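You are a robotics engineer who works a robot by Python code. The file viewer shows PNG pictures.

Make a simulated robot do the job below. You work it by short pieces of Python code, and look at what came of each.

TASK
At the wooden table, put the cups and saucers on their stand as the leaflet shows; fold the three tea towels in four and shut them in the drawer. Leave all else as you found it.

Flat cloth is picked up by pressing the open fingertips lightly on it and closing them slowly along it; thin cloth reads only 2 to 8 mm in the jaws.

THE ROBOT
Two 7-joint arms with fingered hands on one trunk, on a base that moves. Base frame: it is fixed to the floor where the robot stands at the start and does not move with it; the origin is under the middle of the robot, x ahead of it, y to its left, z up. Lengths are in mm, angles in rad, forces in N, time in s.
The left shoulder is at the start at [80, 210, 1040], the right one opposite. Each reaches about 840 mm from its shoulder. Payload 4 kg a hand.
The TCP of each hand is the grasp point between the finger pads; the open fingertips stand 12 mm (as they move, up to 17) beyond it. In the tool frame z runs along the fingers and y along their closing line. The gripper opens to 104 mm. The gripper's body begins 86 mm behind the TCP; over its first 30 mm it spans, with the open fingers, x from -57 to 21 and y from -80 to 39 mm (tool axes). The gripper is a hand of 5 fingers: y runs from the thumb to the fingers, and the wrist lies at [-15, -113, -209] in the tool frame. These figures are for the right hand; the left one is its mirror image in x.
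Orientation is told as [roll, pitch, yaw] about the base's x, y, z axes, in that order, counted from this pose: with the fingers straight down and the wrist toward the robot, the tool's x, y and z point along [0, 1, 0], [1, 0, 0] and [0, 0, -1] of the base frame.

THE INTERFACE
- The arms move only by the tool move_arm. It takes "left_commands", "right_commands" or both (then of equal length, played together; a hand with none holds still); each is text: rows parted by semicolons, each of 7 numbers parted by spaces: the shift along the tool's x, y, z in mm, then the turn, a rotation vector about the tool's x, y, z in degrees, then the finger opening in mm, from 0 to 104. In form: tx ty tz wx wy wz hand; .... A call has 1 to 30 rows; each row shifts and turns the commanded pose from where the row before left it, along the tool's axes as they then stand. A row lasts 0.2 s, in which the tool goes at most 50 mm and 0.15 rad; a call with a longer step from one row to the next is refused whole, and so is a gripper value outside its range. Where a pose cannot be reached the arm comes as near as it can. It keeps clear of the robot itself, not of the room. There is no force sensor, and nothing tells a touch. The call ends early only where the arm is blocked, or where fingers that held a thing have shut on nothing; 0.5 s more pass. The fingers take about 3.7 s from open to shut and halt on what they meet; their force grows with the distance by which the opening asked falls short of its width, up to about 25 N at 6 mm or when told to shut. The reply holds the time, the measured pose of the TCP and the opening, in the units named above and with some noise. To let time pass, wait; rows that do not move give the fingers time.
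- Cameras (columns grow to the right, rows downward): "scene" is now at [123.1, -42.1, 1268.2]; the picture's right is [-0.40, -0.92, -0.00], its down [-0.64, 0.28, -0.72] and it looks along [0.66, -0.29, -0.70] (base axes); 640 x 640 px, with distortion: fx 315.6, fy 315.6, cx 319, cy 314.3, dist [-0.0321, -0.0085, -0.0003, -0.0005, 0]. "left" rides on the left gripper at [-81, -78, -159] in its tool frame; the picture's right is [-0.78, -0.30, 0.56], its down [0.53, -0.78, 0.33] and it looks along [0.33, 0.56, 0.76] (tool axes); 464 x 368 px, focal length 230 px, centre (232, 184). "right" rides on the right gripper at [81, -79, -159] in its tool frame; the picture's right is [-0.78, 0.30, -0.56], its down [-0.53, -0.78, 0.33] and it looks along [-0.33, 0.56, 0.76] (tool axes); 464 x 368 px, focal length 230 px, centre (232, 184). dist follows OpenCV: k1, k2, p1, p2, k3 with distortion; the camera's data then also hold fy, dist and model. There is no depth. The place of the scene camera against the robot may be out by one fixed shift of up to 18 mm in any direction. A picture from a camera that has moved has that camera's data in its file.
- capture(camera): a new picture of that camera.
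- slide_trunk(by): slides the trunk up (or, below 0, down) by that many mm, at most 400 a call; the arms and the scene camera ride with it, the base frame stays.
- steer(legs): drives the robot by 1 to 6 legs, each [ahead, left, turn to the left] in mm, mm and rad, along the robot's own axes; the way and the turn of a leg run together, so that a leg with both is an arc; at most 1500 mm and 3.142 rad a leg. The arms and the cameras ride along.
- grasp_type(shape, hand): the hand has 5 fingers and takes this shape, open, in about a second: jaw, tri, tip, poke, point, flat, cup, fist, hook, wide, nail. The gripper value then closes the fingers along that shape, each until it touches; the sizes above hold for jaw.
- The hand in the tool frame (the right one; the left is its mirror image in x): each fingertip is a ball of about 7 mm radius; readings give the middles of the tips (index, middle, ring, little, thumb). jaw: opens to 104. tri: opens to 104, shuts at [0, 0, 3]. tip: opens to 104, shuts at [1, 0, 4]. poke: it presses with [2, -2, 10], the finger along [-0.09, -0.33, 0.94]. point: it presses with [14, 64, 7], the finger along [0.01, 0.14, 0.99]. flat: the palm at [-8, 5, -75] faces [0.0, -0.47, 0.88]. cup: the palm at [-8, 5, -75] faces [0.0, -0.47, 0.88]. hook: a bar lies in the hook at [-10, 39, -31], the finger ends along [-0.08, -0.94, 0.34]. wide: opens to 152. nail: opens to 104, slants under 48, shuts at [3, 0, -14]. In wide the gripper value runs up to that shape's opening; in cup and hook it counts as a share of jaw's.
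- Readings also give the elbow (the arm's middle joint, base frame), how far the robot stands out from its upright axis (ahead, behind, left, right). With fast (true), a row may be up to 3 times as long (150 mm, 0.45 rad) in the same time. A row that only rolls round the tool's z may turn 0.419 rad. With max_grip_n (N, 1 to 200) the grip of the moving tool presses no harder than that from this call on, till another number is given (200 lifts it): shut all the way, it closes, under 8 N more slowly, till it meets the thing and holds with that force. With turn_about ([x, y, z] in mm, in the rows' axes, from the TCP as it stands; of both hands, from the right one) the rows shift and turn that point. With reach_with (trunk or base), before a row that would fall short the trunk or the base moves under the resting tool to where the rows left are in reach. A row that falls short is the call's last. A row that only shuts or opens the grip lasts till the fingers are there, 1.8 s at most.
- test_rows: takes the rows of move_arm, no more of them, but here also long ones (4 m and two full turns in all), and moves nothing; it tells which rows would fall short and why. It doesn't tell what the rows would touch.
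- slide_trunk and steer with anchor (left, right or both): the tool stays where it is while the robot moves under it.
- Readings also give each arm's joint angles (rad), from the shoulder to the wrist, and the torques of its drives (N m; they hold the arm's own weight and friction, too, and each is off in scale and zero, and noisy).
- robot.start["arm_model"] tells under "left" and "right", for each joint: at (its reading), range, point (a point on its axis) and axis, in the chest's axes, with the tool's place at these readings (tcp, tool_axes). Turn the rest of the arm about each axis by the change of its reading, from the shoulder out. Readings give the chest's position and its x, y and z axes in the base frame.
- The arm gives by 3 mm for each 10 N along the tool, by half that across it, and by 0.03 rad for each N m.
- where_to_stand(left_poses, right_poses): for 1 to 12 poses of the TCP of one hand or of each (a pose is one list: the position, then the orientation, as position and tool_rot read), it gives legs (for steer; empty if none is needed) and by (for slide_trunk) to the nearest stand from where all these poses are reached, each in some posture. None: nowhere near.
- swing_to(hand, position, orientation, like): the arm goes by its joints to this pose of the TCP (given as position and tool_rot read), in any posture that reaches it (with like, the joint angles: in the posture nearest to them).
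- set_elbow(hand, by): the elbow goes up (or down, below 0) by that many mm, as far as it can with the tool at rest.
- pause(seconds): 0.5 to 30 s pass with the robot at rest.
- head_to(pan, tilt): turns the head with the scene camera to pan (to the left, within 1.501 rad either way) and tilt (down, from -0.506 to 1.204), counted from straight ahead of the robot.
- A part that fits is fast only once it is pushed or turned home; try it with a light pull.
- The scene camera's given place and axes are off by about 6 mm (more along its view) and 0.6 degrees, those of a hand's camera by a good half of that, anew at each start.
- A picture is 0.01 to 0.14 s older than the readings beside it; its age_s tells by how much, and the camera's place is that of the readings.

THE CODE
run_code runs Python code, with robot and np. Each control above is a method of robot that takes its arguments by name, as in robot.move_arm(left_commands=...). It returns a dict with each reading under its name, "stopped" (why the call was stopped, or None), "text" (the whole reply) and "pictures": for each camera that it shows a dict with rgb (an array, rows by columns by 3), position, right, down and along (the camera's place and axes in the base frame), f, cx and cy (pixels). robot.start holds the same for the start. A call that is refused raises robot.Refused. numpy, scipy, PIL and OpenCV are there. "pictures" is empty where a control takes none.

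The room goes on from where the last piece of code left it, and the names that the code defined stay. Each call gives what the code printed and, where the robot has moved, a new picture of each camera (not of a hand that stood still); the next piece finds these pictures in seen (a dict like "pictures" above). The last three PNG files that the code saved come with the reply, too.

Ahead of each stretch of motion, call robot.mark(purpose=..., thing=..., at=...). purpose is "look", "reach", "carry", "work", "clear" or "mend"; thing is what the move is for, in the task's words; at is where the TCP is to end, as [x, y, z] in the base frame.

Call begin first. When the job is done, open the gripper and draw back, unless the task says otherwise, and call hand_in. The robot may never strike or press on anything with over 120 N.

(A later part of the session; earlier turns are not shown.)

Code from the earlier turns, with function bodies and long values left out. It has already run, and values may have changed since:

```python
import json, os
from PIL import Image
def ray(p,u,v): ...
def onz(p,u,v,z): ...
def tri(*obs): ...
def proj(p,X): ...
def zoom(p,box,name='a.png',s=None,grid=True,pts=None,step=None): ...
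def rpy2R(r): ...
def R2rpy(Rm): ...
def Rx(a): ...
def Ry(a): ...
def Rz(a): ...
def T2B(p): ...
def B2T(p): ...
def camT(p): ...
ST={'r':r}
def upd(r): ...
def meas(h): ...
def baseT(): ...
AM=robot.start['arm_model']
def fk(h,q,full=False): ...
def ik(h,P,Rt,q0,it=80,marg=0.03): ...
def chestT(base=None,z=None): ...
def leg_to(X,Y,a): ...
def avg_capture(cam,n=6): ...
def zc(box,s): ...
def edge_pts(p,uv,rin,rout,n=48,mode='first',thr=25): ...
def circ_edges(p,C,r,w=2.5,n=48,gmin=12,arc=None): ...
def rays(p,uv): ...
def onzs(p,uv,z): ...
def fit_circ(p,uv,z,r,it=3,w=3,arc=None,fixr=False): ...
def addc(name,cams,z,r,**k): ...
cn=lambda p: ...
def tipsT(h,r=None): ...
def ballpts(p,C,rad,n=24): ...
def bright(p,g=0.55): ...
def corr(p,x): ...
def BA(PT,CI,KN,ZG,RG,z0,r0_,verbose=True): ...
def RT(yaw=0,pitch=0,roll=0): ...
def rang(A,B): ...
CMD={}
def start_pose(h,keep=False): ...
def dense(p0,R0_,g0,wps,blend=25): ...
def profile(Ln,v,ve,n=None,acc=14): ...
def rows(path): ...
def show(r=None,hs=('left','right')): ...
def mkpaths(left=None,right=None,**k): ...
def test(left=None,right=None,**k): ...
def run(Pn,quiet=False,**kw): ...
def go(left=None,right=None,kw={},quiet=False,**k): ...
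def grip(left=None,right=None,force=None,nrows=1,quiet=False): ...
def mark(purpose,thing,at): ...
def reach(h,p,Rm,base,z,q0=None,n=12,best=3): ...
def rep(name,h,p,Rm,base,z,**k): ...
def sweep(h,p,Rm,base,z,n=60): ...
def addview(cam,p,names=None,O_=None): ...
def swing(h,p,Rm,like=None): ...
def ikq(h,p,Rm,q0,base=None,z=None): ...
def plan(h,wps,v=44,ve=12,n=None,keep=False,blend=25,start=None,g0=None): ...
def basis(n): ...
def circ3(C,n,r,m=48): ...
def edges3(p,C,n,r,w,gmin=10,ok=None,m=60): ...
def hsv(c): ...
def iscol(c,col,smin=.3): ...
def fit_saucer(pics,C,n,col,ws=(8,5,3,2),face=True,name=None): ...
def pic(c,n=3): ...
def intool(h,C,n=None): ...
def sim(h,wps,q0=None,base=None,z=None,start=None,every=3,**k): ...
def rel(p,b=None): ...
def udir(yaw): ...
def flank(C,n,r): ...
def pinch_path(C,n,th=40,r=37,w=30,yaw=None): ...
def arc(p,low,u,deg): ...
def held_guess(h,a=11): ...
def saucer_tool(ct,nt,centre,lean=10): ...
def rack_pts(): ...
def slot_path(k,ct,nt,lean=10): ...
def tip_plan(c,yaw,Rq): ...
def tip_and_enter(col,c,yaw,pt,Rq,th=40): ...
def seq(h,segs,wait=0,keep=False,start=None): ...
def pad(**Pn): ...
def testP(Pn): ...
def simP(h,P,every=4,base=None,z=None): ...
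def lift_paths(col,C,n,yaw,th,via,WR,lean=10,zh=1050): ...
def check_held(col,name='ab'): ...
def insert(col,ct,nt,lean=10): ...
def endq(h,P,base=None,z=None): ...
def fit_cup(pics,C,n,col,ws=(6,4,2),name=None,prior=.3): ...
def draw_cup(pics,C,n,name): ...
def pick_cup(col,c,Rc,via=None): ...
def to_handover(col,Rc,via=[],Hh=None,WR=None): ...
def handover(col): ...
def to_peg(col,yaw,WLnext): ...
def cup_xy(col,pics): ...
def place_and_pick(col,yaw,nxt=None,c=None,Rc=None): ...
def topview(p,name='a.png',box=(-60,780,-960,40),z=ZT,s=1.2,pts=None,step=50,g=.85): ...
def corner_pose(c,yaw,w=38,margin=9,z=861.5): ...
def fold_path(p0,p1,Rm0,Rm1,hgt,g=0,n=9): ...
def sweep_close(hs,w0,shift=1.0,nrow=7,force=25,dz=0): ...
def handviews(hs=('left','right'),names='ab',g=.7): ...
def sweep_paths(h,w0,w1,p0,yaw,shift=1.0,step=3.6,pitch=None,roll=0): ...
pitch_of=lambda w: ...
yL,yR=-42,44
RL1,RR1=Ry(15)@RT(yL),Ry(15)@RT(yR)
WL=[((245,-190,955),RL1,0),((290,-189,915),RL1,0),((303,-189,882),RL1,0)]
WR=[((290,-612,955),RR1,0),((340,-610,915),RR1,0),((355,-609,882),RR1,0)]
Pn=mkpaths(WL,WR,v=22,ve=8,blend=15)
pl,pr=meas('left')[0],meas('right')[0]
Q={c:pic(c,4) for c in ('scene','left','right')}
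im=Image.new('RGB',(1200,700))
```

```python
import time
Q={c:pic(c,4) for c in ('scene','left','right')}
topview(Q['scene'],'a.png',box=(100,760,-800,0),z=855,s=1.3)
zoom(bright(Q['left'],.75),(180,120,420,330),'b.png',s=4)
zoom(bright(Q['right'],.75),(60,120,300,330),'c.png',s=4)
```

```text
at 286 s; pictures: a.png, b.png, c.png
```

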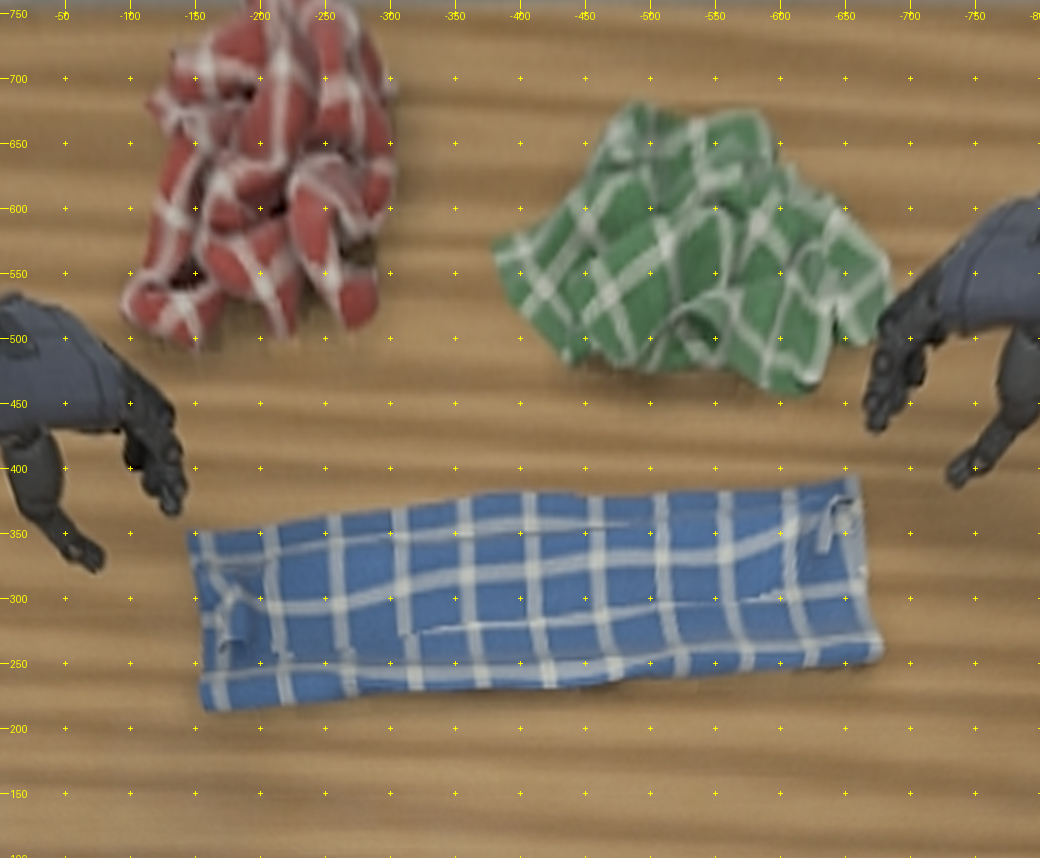

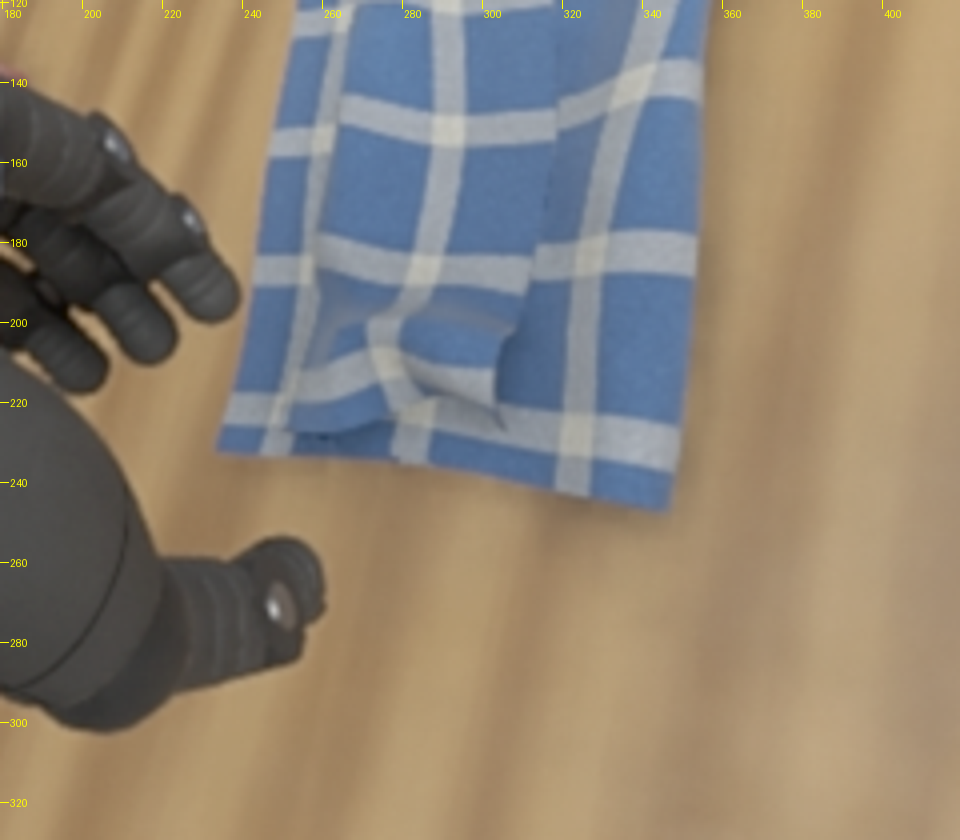

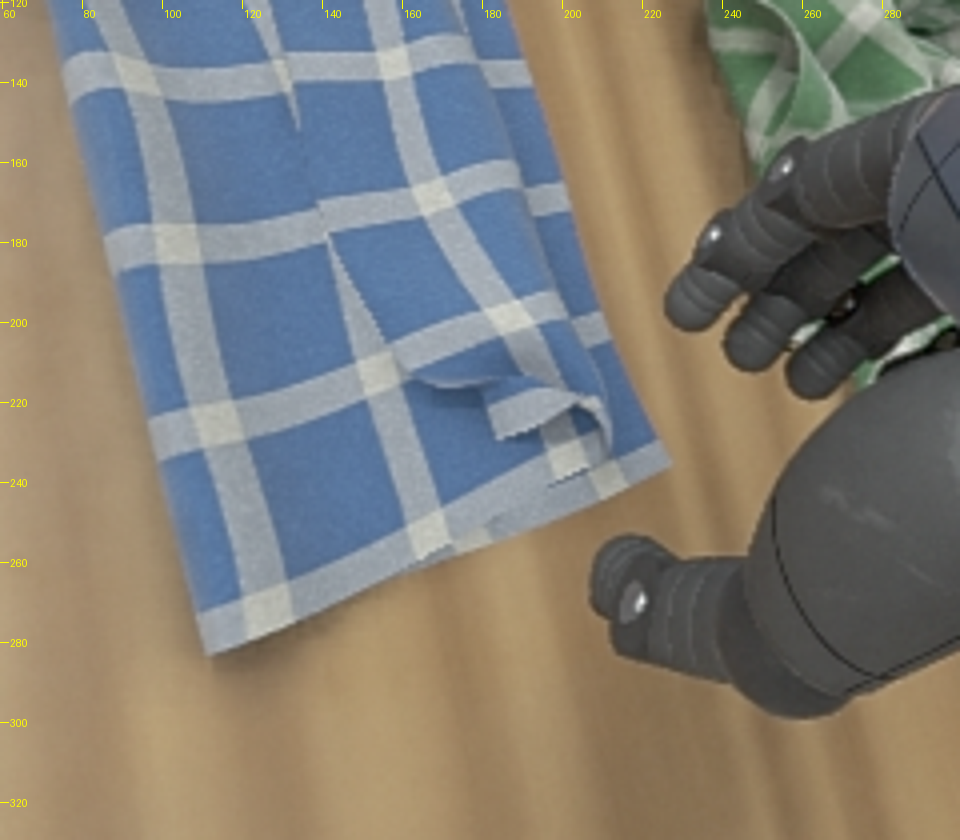

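```python
S,L,Rr=Q['scene'],Q['left'],Q['right']
print('L tip',tri((L,305.5,227),(S,228.5,406)))
print('L ridge',tri((L,303,212),(S,233,402.5)))
print('R tip',tri((Rr,183.5,229.5),(S,417,381)))
print('R other',tri((Rr,181,220.5),(S,413.5,381)))
zoom(bright(S,.8),(205,370,275,440),'a.png',s=14,step=5)
zoom(bright(S,.8),(385,350,455,420),'b.png',s=14,step=5)
im=np.hstack([bright(L,.75)['rgb'] if isinstance(bright(L,.75),dict) else bright(L,.75),bright(Rr,.75)['rgb'] if isinstance(bright(Rr,.75),dict) else bright(Rr,.75)])
Image.fromarray(im).resize((1392,552),Image.BICUBIC).save('c.png')
```

```text
L tip (array([ 258.6, -168.5,  854.4]), [0.1, 0.1])
L ridge (array([ 259.2, -182.1,  869.4]), [0.4, 0.4])
R tip (array([ 337. , -637.6,  851.3]), [0.6, 0.6])
R other (array([ 334.1, -626.6,  855.9]), [0.1, 0.1])
at 286 s; pictures: a.png, b.png, c.png
```

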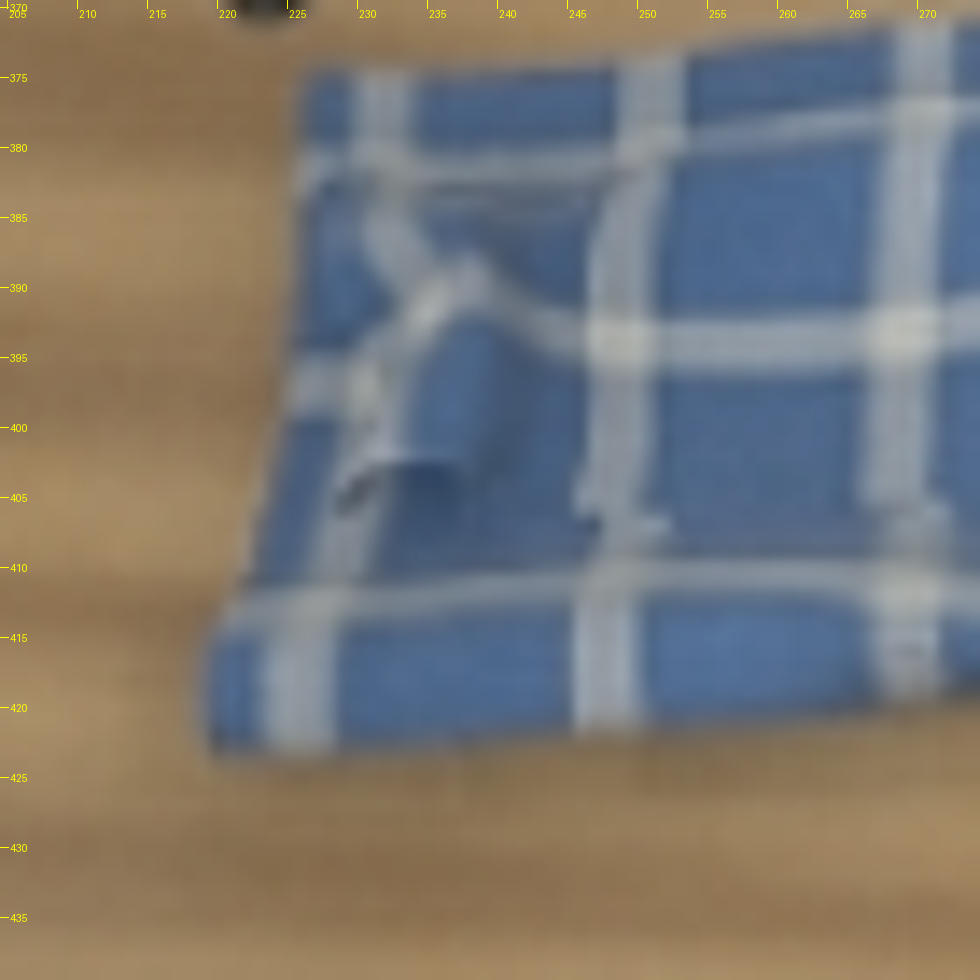

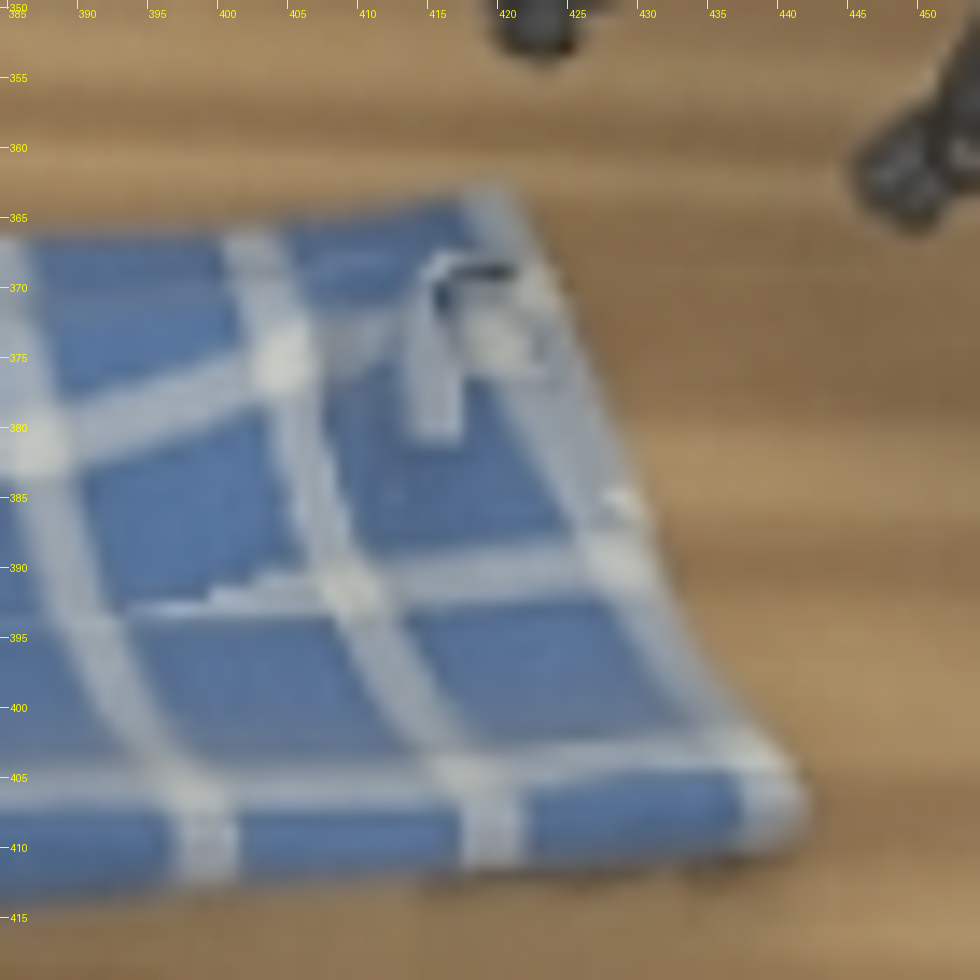

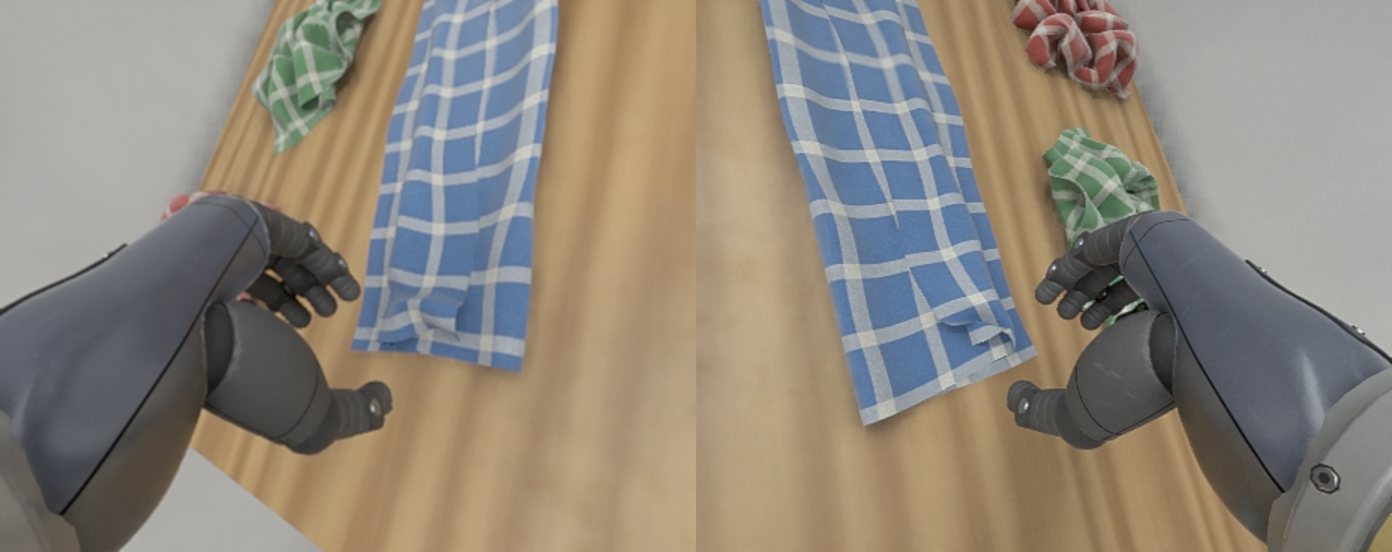

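```python
print('L cross',tri((L,276,209),(S,234.7,391.5)))
print('R crest',tri((Rr,205,219.5),(S,415.5,368.5)))
print('R stripe end',tri((Rr,159,211),(S,409,389)))
print('R stripe cross',tri((Rr,187,199),(S,404.5,375.3)))
zoom(bright(Rr,.75),(145,185,230,255),'a.png',s=12,step=5)
zoom(bright(L,.75),(240,175,325,245),'b.png',s=12,step=5)
print(tipsT('left').round(1)); print(tipsT('right').round(1)); print(ST['r']['left_fingertips'])
print(baseT(), chestT(None,None)[0], AM['left']['point'][:2], AM['left']['range'])
print(ST['r']['left_joint angles'],ST['r']['right_joint angles'])
```

```text
L cross (array([ 290.7, -179.9,  869.3]), [1.0, 1.0])
R crest (array([ 357.8, -633.4,  875.1]), [1.4, 1.4])
R stripe end (array([ 309.8, -610.1,  855.7]), [0.1, 0.1])
R stripe cross (array([ 343.6, -603.1,  867. ]), [0.2, 0.2])
[[ 286.7 -169.2  962.8]
 [ 300.7 -159.8  962.6]
 [ 313.9 -149.1  967.6]
 [ 325.7 -141.   979.1]
 [ 253.5 -121.1  964.5]]
[[ 339.4 -627.   963.8]
 [ 352.1 -638.9  964.4]
 [ 365.2 -648.   966.4]
 [ 378.8 -656.8  980. ]
 [ 305.6 -677.3  965. ]]
[[-5.5, 28.0, 4.1], [11.2, 29.9, 4.4], [28.2, 30.3, -0.5], [42.5, 31.7, -12.0], [0.3, -30.1, 2.6]]
[-286.7 -390.8    0. ] [-286.7 -390.8 1289.4] [[78.1, 212.2, 69.8], [78.2, 212.0, -0.2]] [[-1.8675, 1.8675], [-1.15192, 2.16421], [-2.56563, 2.56563], [0.03491, 2.56563], [-2.86234, 2.86234], [-2.00713, 2.00713], [-3.00197, 3.00197]]
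[0.77, 0.782, -0.778, 1.33, 1.012, -1.438, -0.794] [0.843, 1.253, -1.463, 1.038, 1.703, -1.021, -0.826]
at 286 s; pictures: a.png, b.png
```

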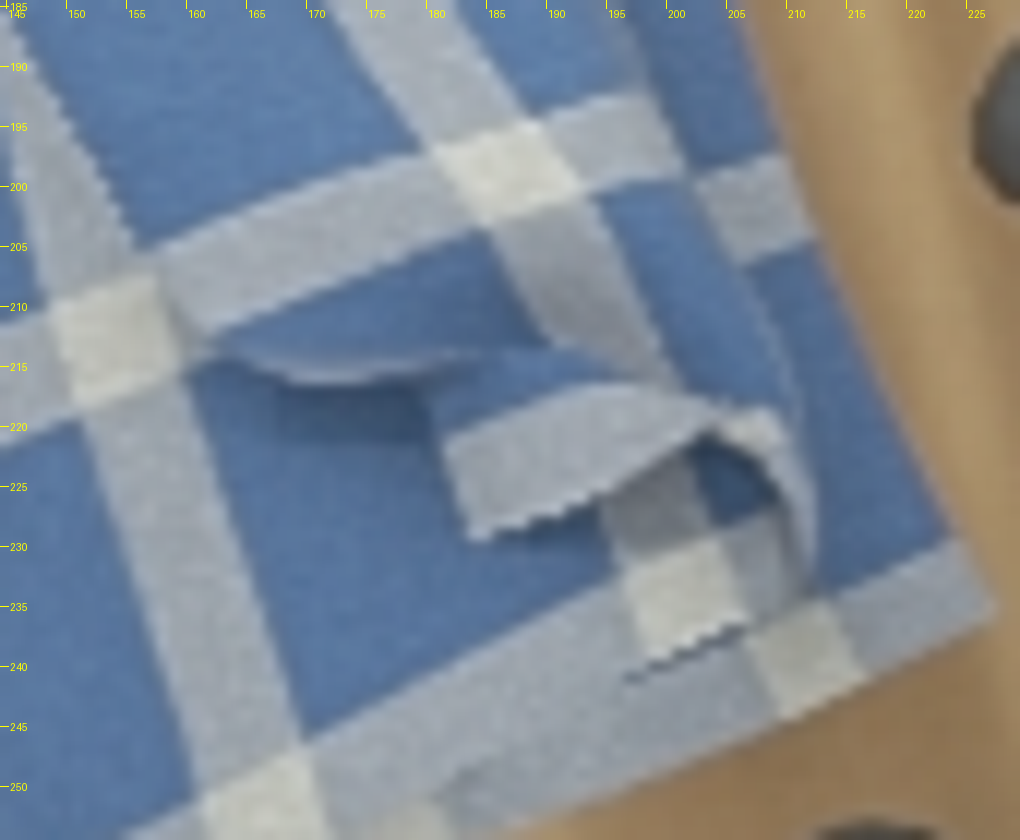

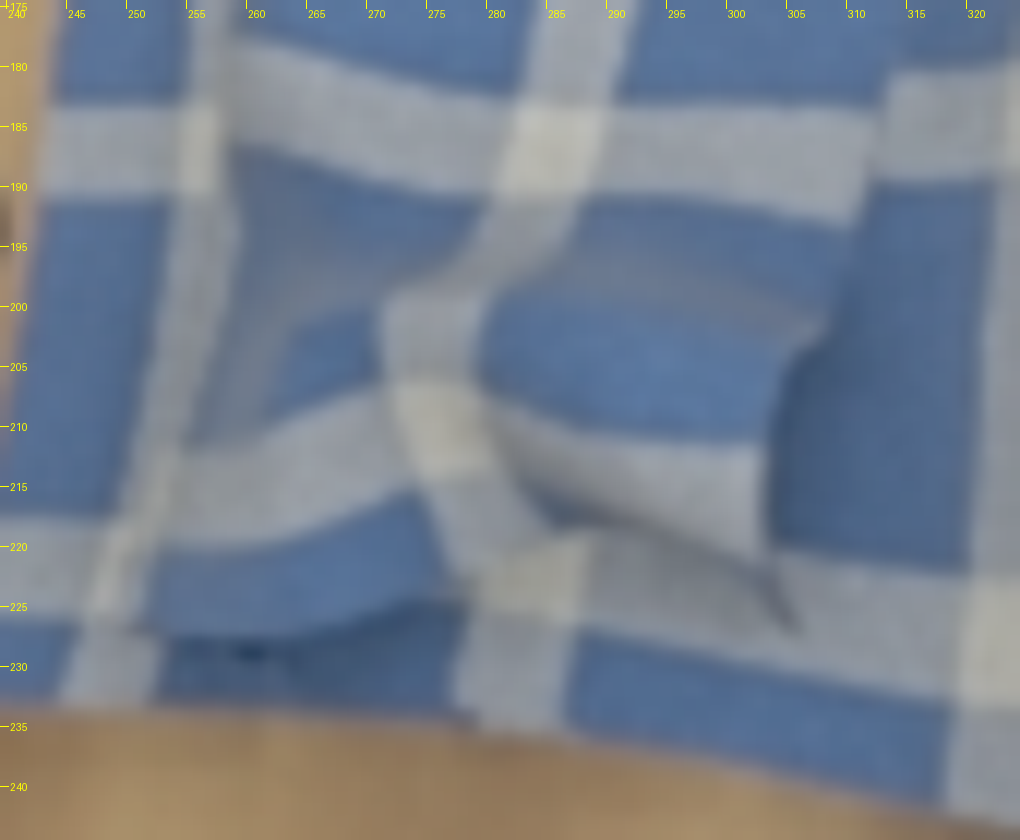

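```python
Z0=865.0
gL=np.array([266,-182,Z0]); gR=np.array([331,-622,Z0])
FL=np.array([354,-141.]); FR=np.array([396,-660.])
e=(FR-FL)/np.linalg.norm(FR-FL); nrm=np.array([-e[1],e[0]]); print(e,nrm)
def onstrip(h,back,hz):
    c=(FL+e*28) if h=='left' else (FR-e*30)
    q=c-nrm*back; return np.array([q[0],q[1],Z0+hz])
def blue_paths(yL=-86,yR=72,yL2=-80,yR2=80):
    W={}
    for h,g,y0,y1 in (('left',gL,yL,yL2),('right',gR,yR,yR2)):
        W[h]=[(g+[0,0,45],RT(y0),42),(g,RT(y0),42),(g+[-15,0,50],RT(y0),0),(onstrip(h,160,150),RT(y1),0),(onstrip(h,190,160),RT(y1),0),(onstrip(h,130,145),RT(y1),0),(onstrip(h,62,95),RT(y1),0),(onstrip(h,20,35),RT(y1),0),(onstrip(h,10,3),RT(y1),0)]
    return W
W=blue_paths()
for bx in (-287,-250,-215):
  for z in (1289,1220,1160):
    print(bx,z)
    for h in W:
        P=plan(h,W[h]); print('   ',h,endq(h,P,base=np.array([bx,-391,0]),z=z))
```

```text
[ 0.1 -1. ] [1.  0.1]
-287 1289
    left ([0.24, 1.19, -0.71, 0.06, 1.36, -1.31, -1.8], np.float64(0.03), np.float64(2.3), np.float64(0.24), 1069)
    right ([0.27, 1.22, -1.28, 0.06, 1.93, -1.26, -1.82], np.float64(0.03), np.float64(28.1), np.float64(0.42), 1163)
-287 1220
    left ([0.35, 1.18, -0.73, 0.38, 1.31, -1.45, -1.57], np.float64(0.13), np.float64(0.1), np.float64(0.21), 1026)
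    right ([0.27, 1.33, -1.29, 0.06, 1.93, -1.38, -1.75], np.float64(0.03), np.float64(15.2), np.float64(0.3), 1122)
-287 1160
    left ([0.39, 1.22, -0.72, 0.52, 1.31, -1.55, -1.44], np.float64(0.06), np.float64(0.1), np.float64(0.26), 989)
    right ([0.27, 1.42, -1.29, 0.06, 1.93, -1.47, -1.68], np.float64(0.03), np.float64(8.1), np.float64(0.28), 1088)
-250 1289
    left ([0.44, 0.99, -0.78, 0.53, 1.29, -1.37, -1.59], np.float64(0.18), np.float64(0.1), np.float64(0.2), 1051)
    right ([0.29, 1.2, -1.31, 0.06, 1.96, -1.31, -1.83], np.float64(0.03), np.float64(6.2), np.float64(0.26), 1153)
-250 1220
    left ([0.5, 1.03, -0.77, 0.73, 1.28, -1.5, -1.43], np.float64(0.09), np.float64(0.2), np.float64(0.18), 1008)
    right ([0.41, 1.28, -1.34, 0.3, 1.93, -1.37, -1.65], np.float64(0.27), np.float64(0.2), np.float64(0.2), 1113)
-250 1160
    left ([0.54, 1.12, -0.82, 0.82, 1.36, -1.57, -1.31], np.float64(0.08), np.float64(0.1), np.float64(0.28), 968)
    right ([0.48, 1.37, -1.34, 0.45, 1.92, -1.42, -1.51], np.float64(0.42), np.float64(0.1), np.float64(0.2), 1081)
-215 1289
    left ([0.57, 0.87, -0.83, 0.8, 1.24, -1.41, -1.49], np.float64(0.12), np.float64(0.1), np.float64(0.26), 1035)
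    right ([0.51, 1.14, -1.39, 0.45, 1.91, -1.25, -1.67], np.float64(0.41), np.float64(0.1), np.float64(0.29), 1147)
-215 1220
    left ([0.61, 0.92, -0.8, 0.96, 1.24, -1.54, -1.34], np.float64(0.04), np.float64(0.1), np.float64(0.32), 991)
    right ([0.61, 1.23, -1.4, 0.66, 1.89, -1.31, -1.49], np.float64(0.57), np.float64(0.1), np.float64(0.35), 1108)
-215 1160
    left ([0.64, 1.02, -0.84, 1.04, 1.33, -1.61, -1.23], np.float64(0.04), np.float64(0.1), np.float64(0.34), 950)
    right ([0.65, 1.33, -1.38, 0.76, 1.9, -1.38, -1.38], np.float64(0.48), np.float64(0.1), np.float64(0.36), 1076)
at 286 s; pictures: none, as the robot has not moved
```

```python
mark('mend','blue tea towel',gL)
r=upd(robot.steer(legs=[leg_to(-212,-391,0)],anchor='both')); CMD.clear(); print(baseT(),r['stopped'])
Pn=mkpaths(left=[(gL+[0,0,28],RT(-86),42)],right=[(gR+[0,0,28],RT(72),44)])
if testP(Pn): run(Pn)
Q={c:pic(c,2) for c in ('scene','left','right')}
for h,nm,g,y in (('left','a',gL,-86),('right','b',gR,72)):
    t=tipsT(h); t2=t.copy(); t2[:,2]-=28
    zoom(bright(Q[h],.75),(170,140,350,320) if h=='left' else (114,140,294,320),nm+'.png',s=5,pts=proj(Q[h],t2))
    print(h,t.round(1),ST['r'][h+'_joint angles'])
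```

```text
[-211.8 -391.7   -0. ] None
8 rows: every row is in reach
t 290.7 stopped: None base [-211.863, -391.744, -0.001] chest z 1289.3
  left [ 266.6 -181.9  892.9] rpy [  0.    0.2 -85.9] w 42.4 jaw elbow [ -23.  -41. 1046.] q [0.82, 0.67, -0.92, 1.28, 1.16, -1.6, -1.39] err [ 0.6  0.1 -0.1] 0.2
  right [ 331.5 -621.6  892.5] rpy [ 0.2 -0.1 72. ] w 44.4 jaw elbow [  24. -819. 1151.] q [0.88, 1.09, -1.53, 1.07, 1.75, -1.1, -1.24] err [ 0.5  0.4 -0.5] 0.2
left [[ 262.3 -210.4  888.3]
 [ 279.7 -210.   889.6]
 [ 296.8 -208.5  892.5]
 [ 310.6 -209.8  904.7]
 [ 264.8 -152.3  890.1]] [0.824, 0.667, -0.923, 1.283, 1.159, -1.599, -1.389]
right [[ 335.2 -591.9  888.6]
 [ 351.1 -597.8  888.9]
 [ 366.6 -601.3  891. ]
 [ 382.  -604.9  903.8]
 [ 322.7 -650.2  889.2]] [0.878, 1.093, -1.529, 1.07, 1.749, -1.1, -1.241]
at 291 s; pictures: scene, right, left, a.png, b.png
```

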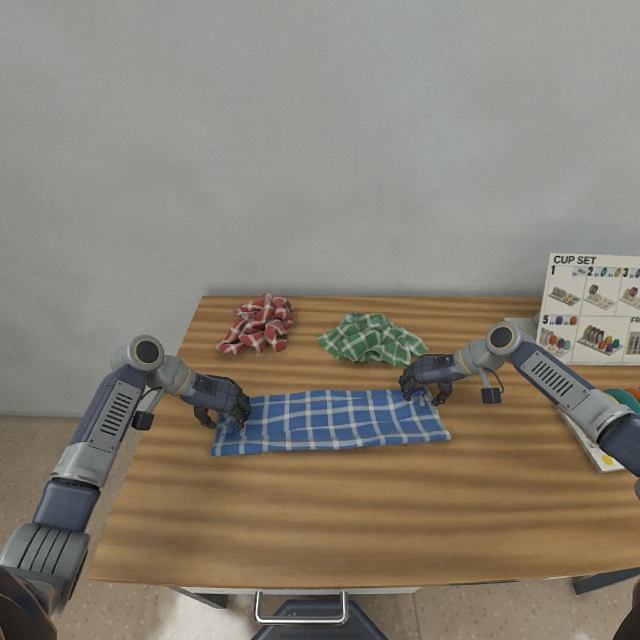

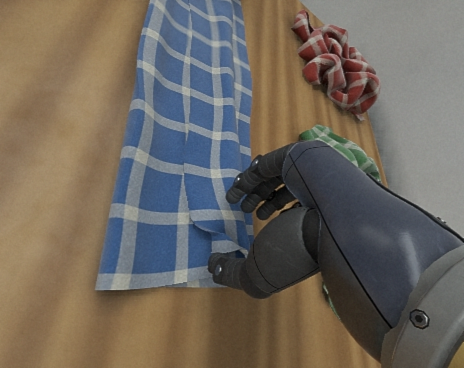

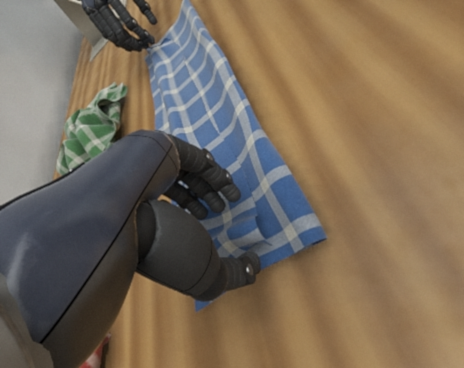

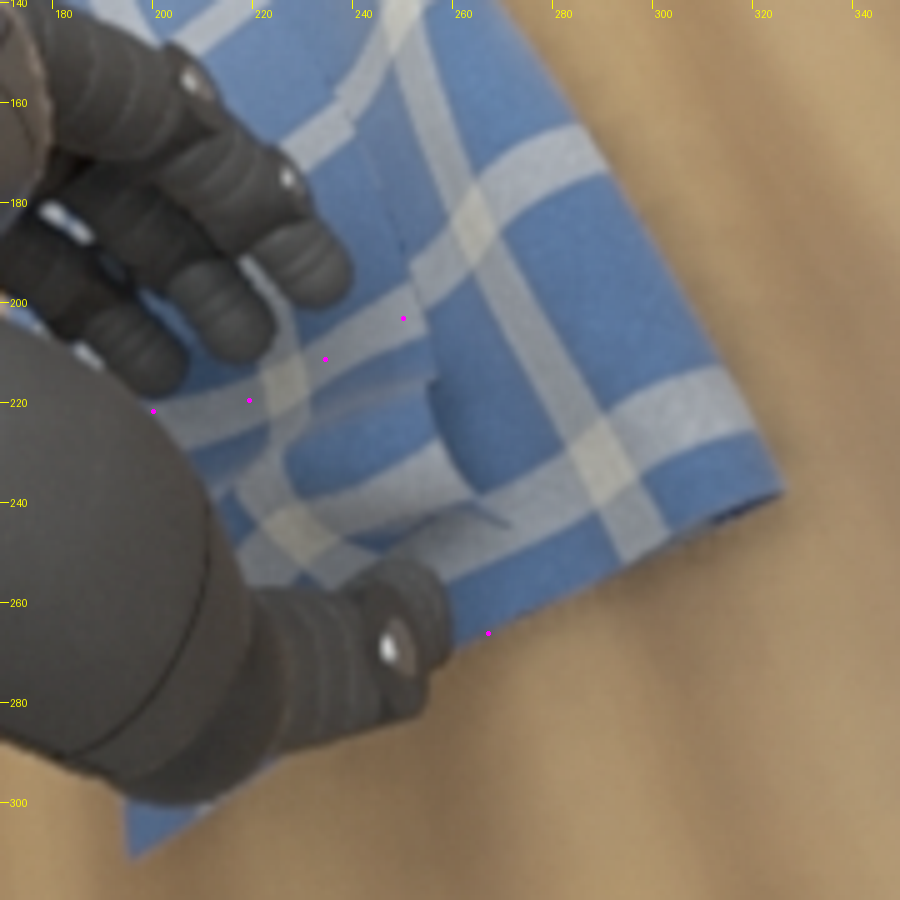

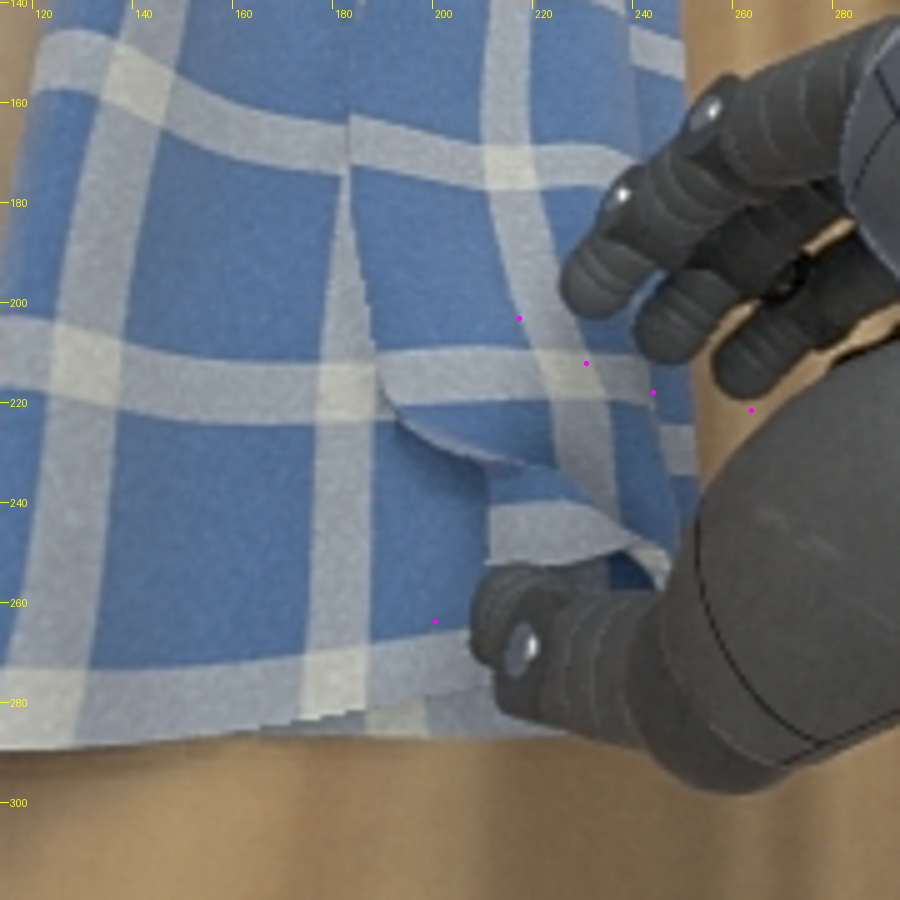

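```python
gL=np.array([266,-181,865.3]); gR=np.array([333,-623,865.3])
mark('mend','blue tea towel',gL)
Pn=pad(left=seq('left',[([(gL,RT(-86),42)],dict(v=12,ve=6))]),right=seq('right',[([(gR,RT(72),44)],dict(v=12,ve=6))]))
run(Pn,quiet=True)
Pn=pad(left=sweep_paths('left',42,0,gL,-86,shift=0,step=5),right=sweep_paths('right',44,0,gR,72,shift=0,step=5.2))
r=run(Pn,max_grip_n=14)
Q={c:pic(c,2) for c in ('left','right')}
handviews()
```

```text
t 295.9 stopped: None base [-211.863, -391.744, -0.001] chest z 1289.4
  left [ 266.1 -181.4  865.8] rpy [ -0.1  -0.3 -86.2] w 9.6 jaw elbow [ -27.  -47. 1042.] q [0.82, 0.64, -0.93, 1.22, 1.14, -1.56, -1.46] err [ 0.1 -0.4  0.5] 0.4
  right [ 333.6 -623.5  865. ] rpy [ 0.2 -0.2 72. ] w 8.4 jaw elbow [  25. -808. 1138.] q [0.85, 1.04, -1.52, 0.99, 1.74, -1.08, -1.31] err [ 0.6 -0.5 -0.3] 0.3
at 296 s; pictures: scene, right, left, a.png, b.png
```

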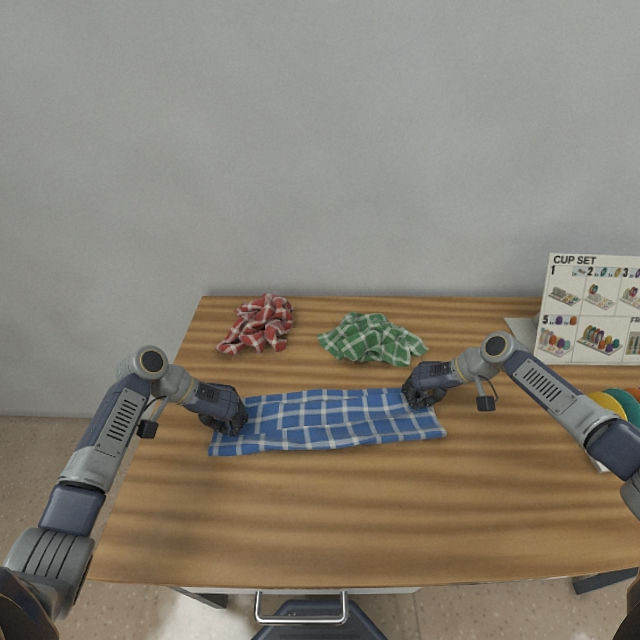

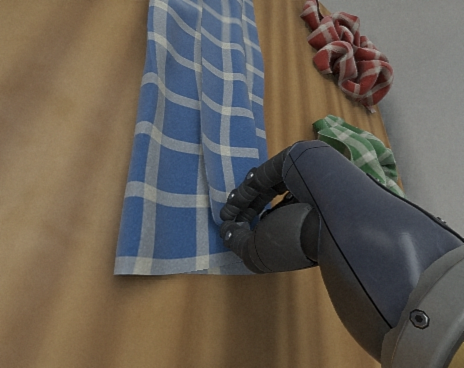

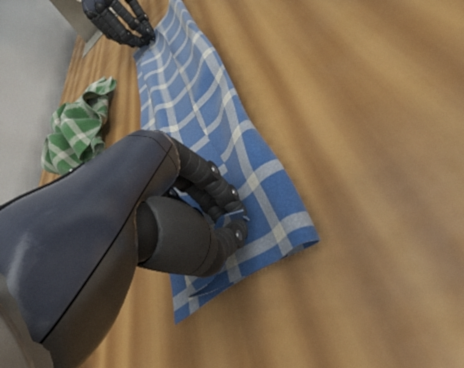

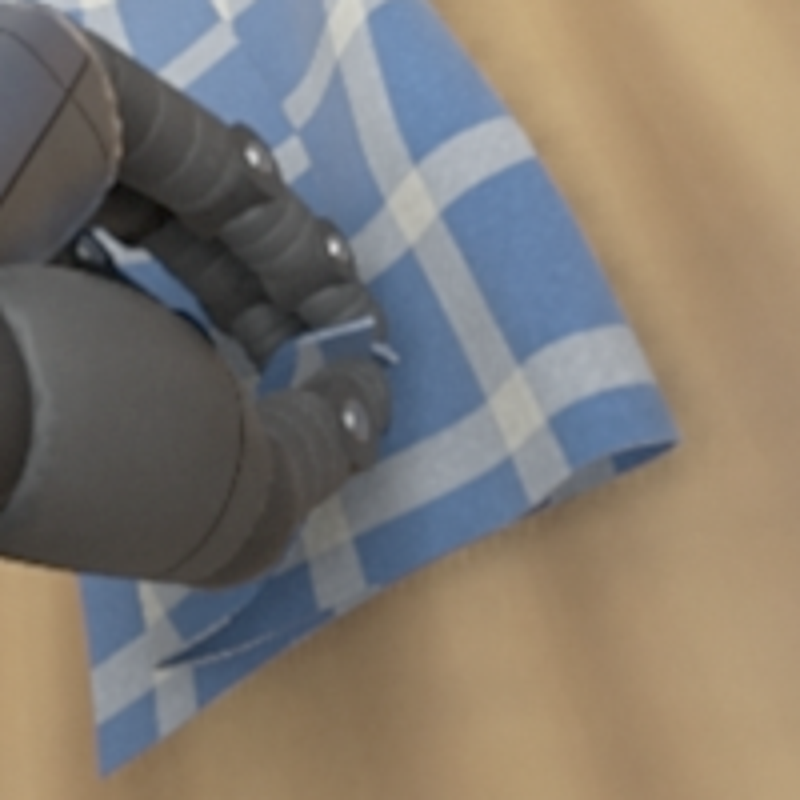

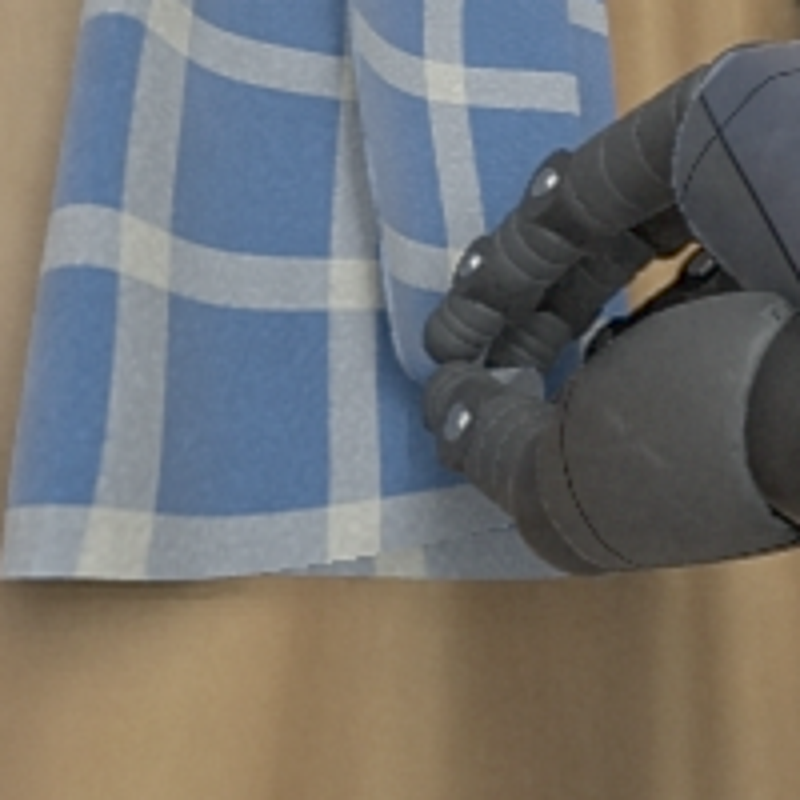

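```python
mark('mend','blue tea towel',gL+[-18,4,60])
Pn=pad(left=seq('left',[(3,0),([(gL+[-18,4,60],RT(-84),0)],dict(v=18,ve=8))]),right=seq('right',[(3,0),([(gR+[-32,-4,60],RT(76),0)],dict(v=18,ve=8))]))
r=run(Pn,max_grip_n=14)
Q={c:pic(c,2) for c in ('scene','left','right')}
handviews()
zoom(bright(Q['scene'],.8),(170,330,490,490),'c.png',s=4)
```

```text
t 298.0 stopped: None base [-211.863, -391.744, -0.001] chest z 1289.5
  left [ 247.3 -176.9  925. ] rpy [ -0.    0.2 -84.2] w 9.4 jaw elbow [ -37.  -37. 1044.] q [0.9, 0.65, -0.93, 1.43, 1.16, -1.68, -1.29] err [-0.7  0.1 -0.3] 0.3
  right [ 301.  -625.8  925.4] rpy [-0.3  0.3 75.9] w 5.6 jaw elbow [   2. -838. 1161.] q [0.98, 1.13, -1.54, 1.25, 1.74, -1.17, -1.2] err [-0.   1.2  0.1] 0.4
at 298 s; pictures: scene, right, left, a.png, b.png, c.png
```

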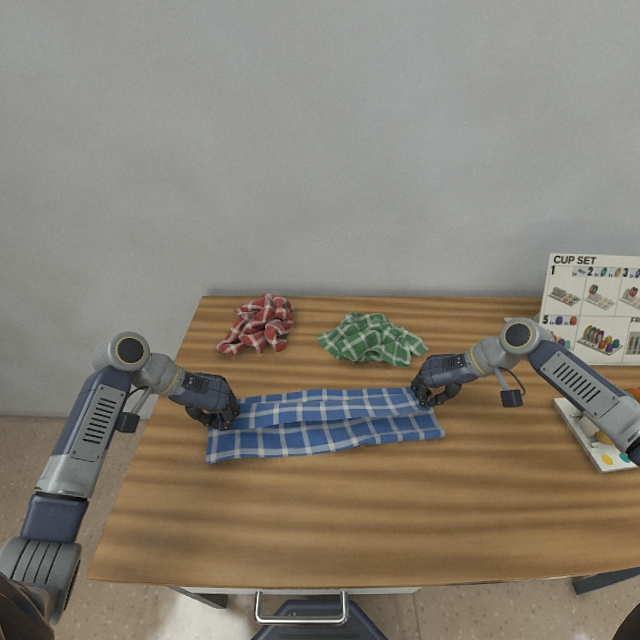

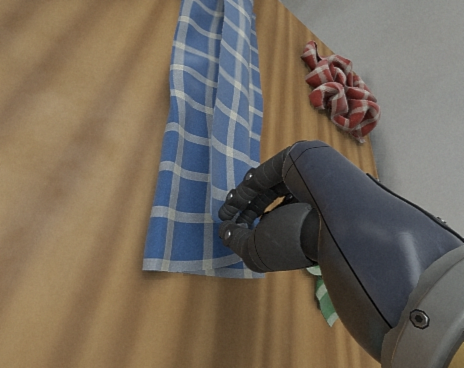

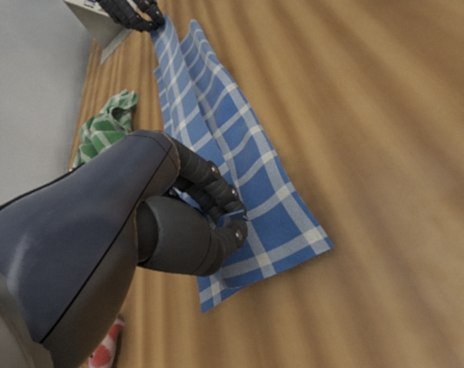

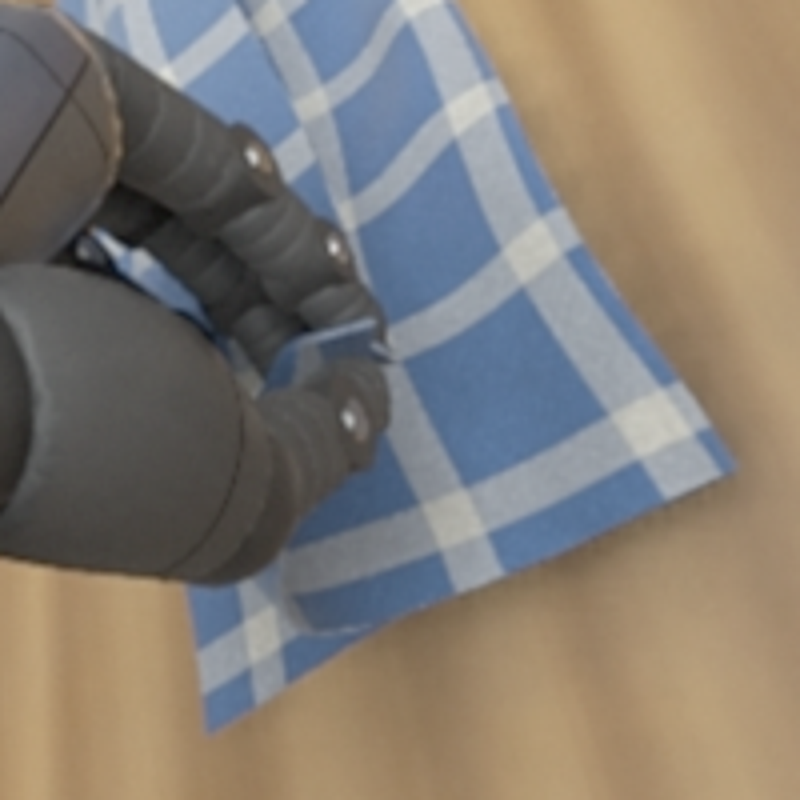

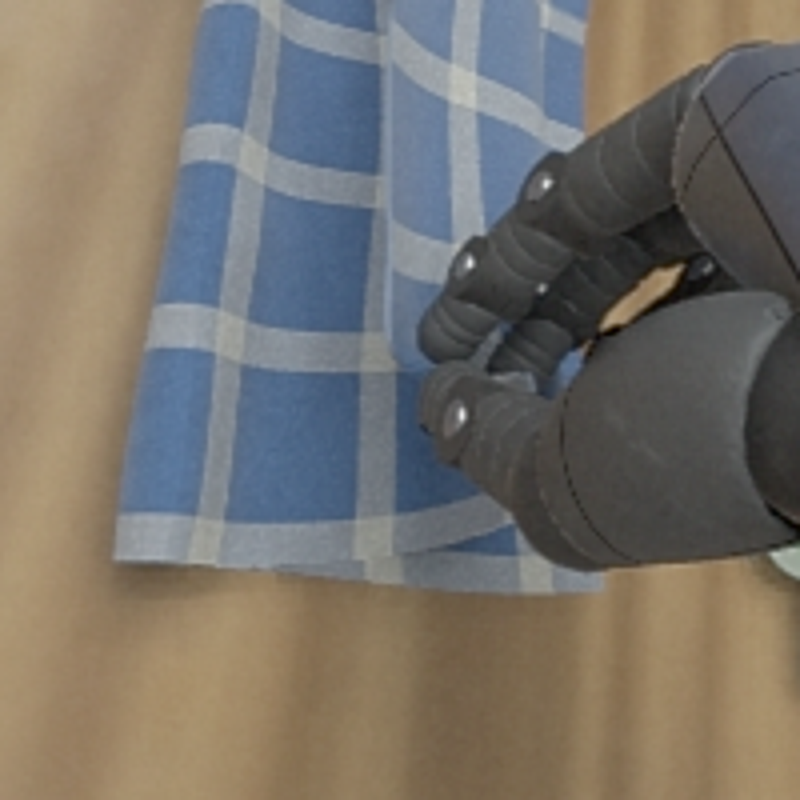

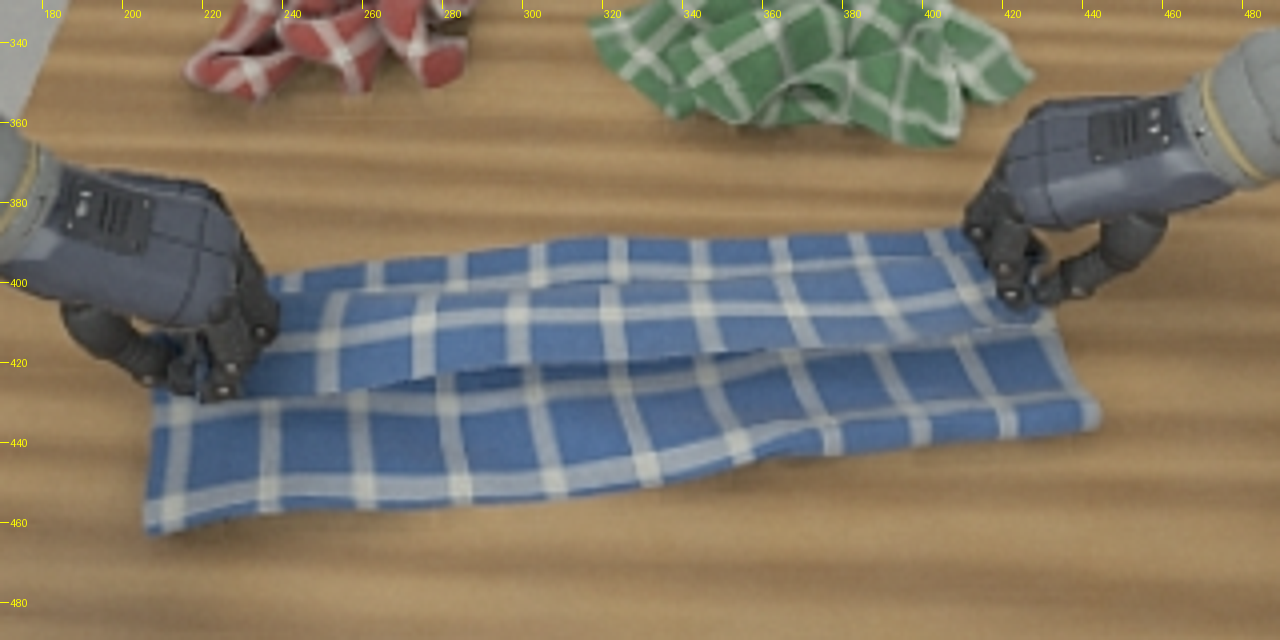

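```python
print(onz(Q['left'],202.3,313.5,852.5), onz(Q['right'],265,278,852.5))
aL,aR=onstrip('left',186,168),onstrip('right',186,168); aL[1]-=3; aR[1]+=3
print(aL,aR)
mark('work','blue tea towel',aL)
Pn=mkpaths(left=[((gL+[-18,4,60]+aL)/2+[10,0,15],RT(-80),0),(aL,RT(-76),0)],right=[((gR+[-32,-4,60]+aR)/2+[10,0,15],RT(76),0),(aR,RT(76),0)],v=22,ve=8)
print(endq('left',Pn['left']),endq('right',Pn['right']))
if testP(Pn): run(Pn)
Q={c:pic(c,2) for c in ('scene','left','right')}
zoom(bright(Q['scene'],.8),(150,340,500,520),'c.png',s=3)
```

```text
[ 352.3 -132.7  852.5] [ 403.4 -652.   852.5]
[ 170.9 -186.9 1033. ] [ 208.2 -642.1 1033. ]
([1.02, 0.63, -0.85, 1.91, 1.24, -1.91, -0.86], np.float64(0.1), np.float64(0.2), np.float64(0.08), 1039) ([1.29, 1.27, -1.48, 1.69, 1.82, -1.32, -0.99], np.float64(0.57), np.float64(0.1), np.float64(0.08), 1167)
8 rows: every row is in reach
t 300.2 stopped: None base [-211.863, -391.744, -0.001] chest z 1288.9
  left [ 170.9 -187.3 1032.6] rpy [  0.2   0.  -76. ] w 9.2 jaw elbow [ -71.    4. 1060.] q [1.16, 0.73, -1.05, 1.93, 1.35, -1.78, -0.82] err [-0.  -0.4 -0.4] 0.2
  right [ 208.  -641.9 1032.8] rpy [-0.3  0.3 75.9] w 5.6 jaw elbow [ -77. -884. 1204.] q [1.31, 1.29, -1.49, 1.72, 1.82, -1.3, -0.98] err [-0.2  0.2 -0.2] 0.4
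at 301 s; pictures: scene, right, left, c.png
```

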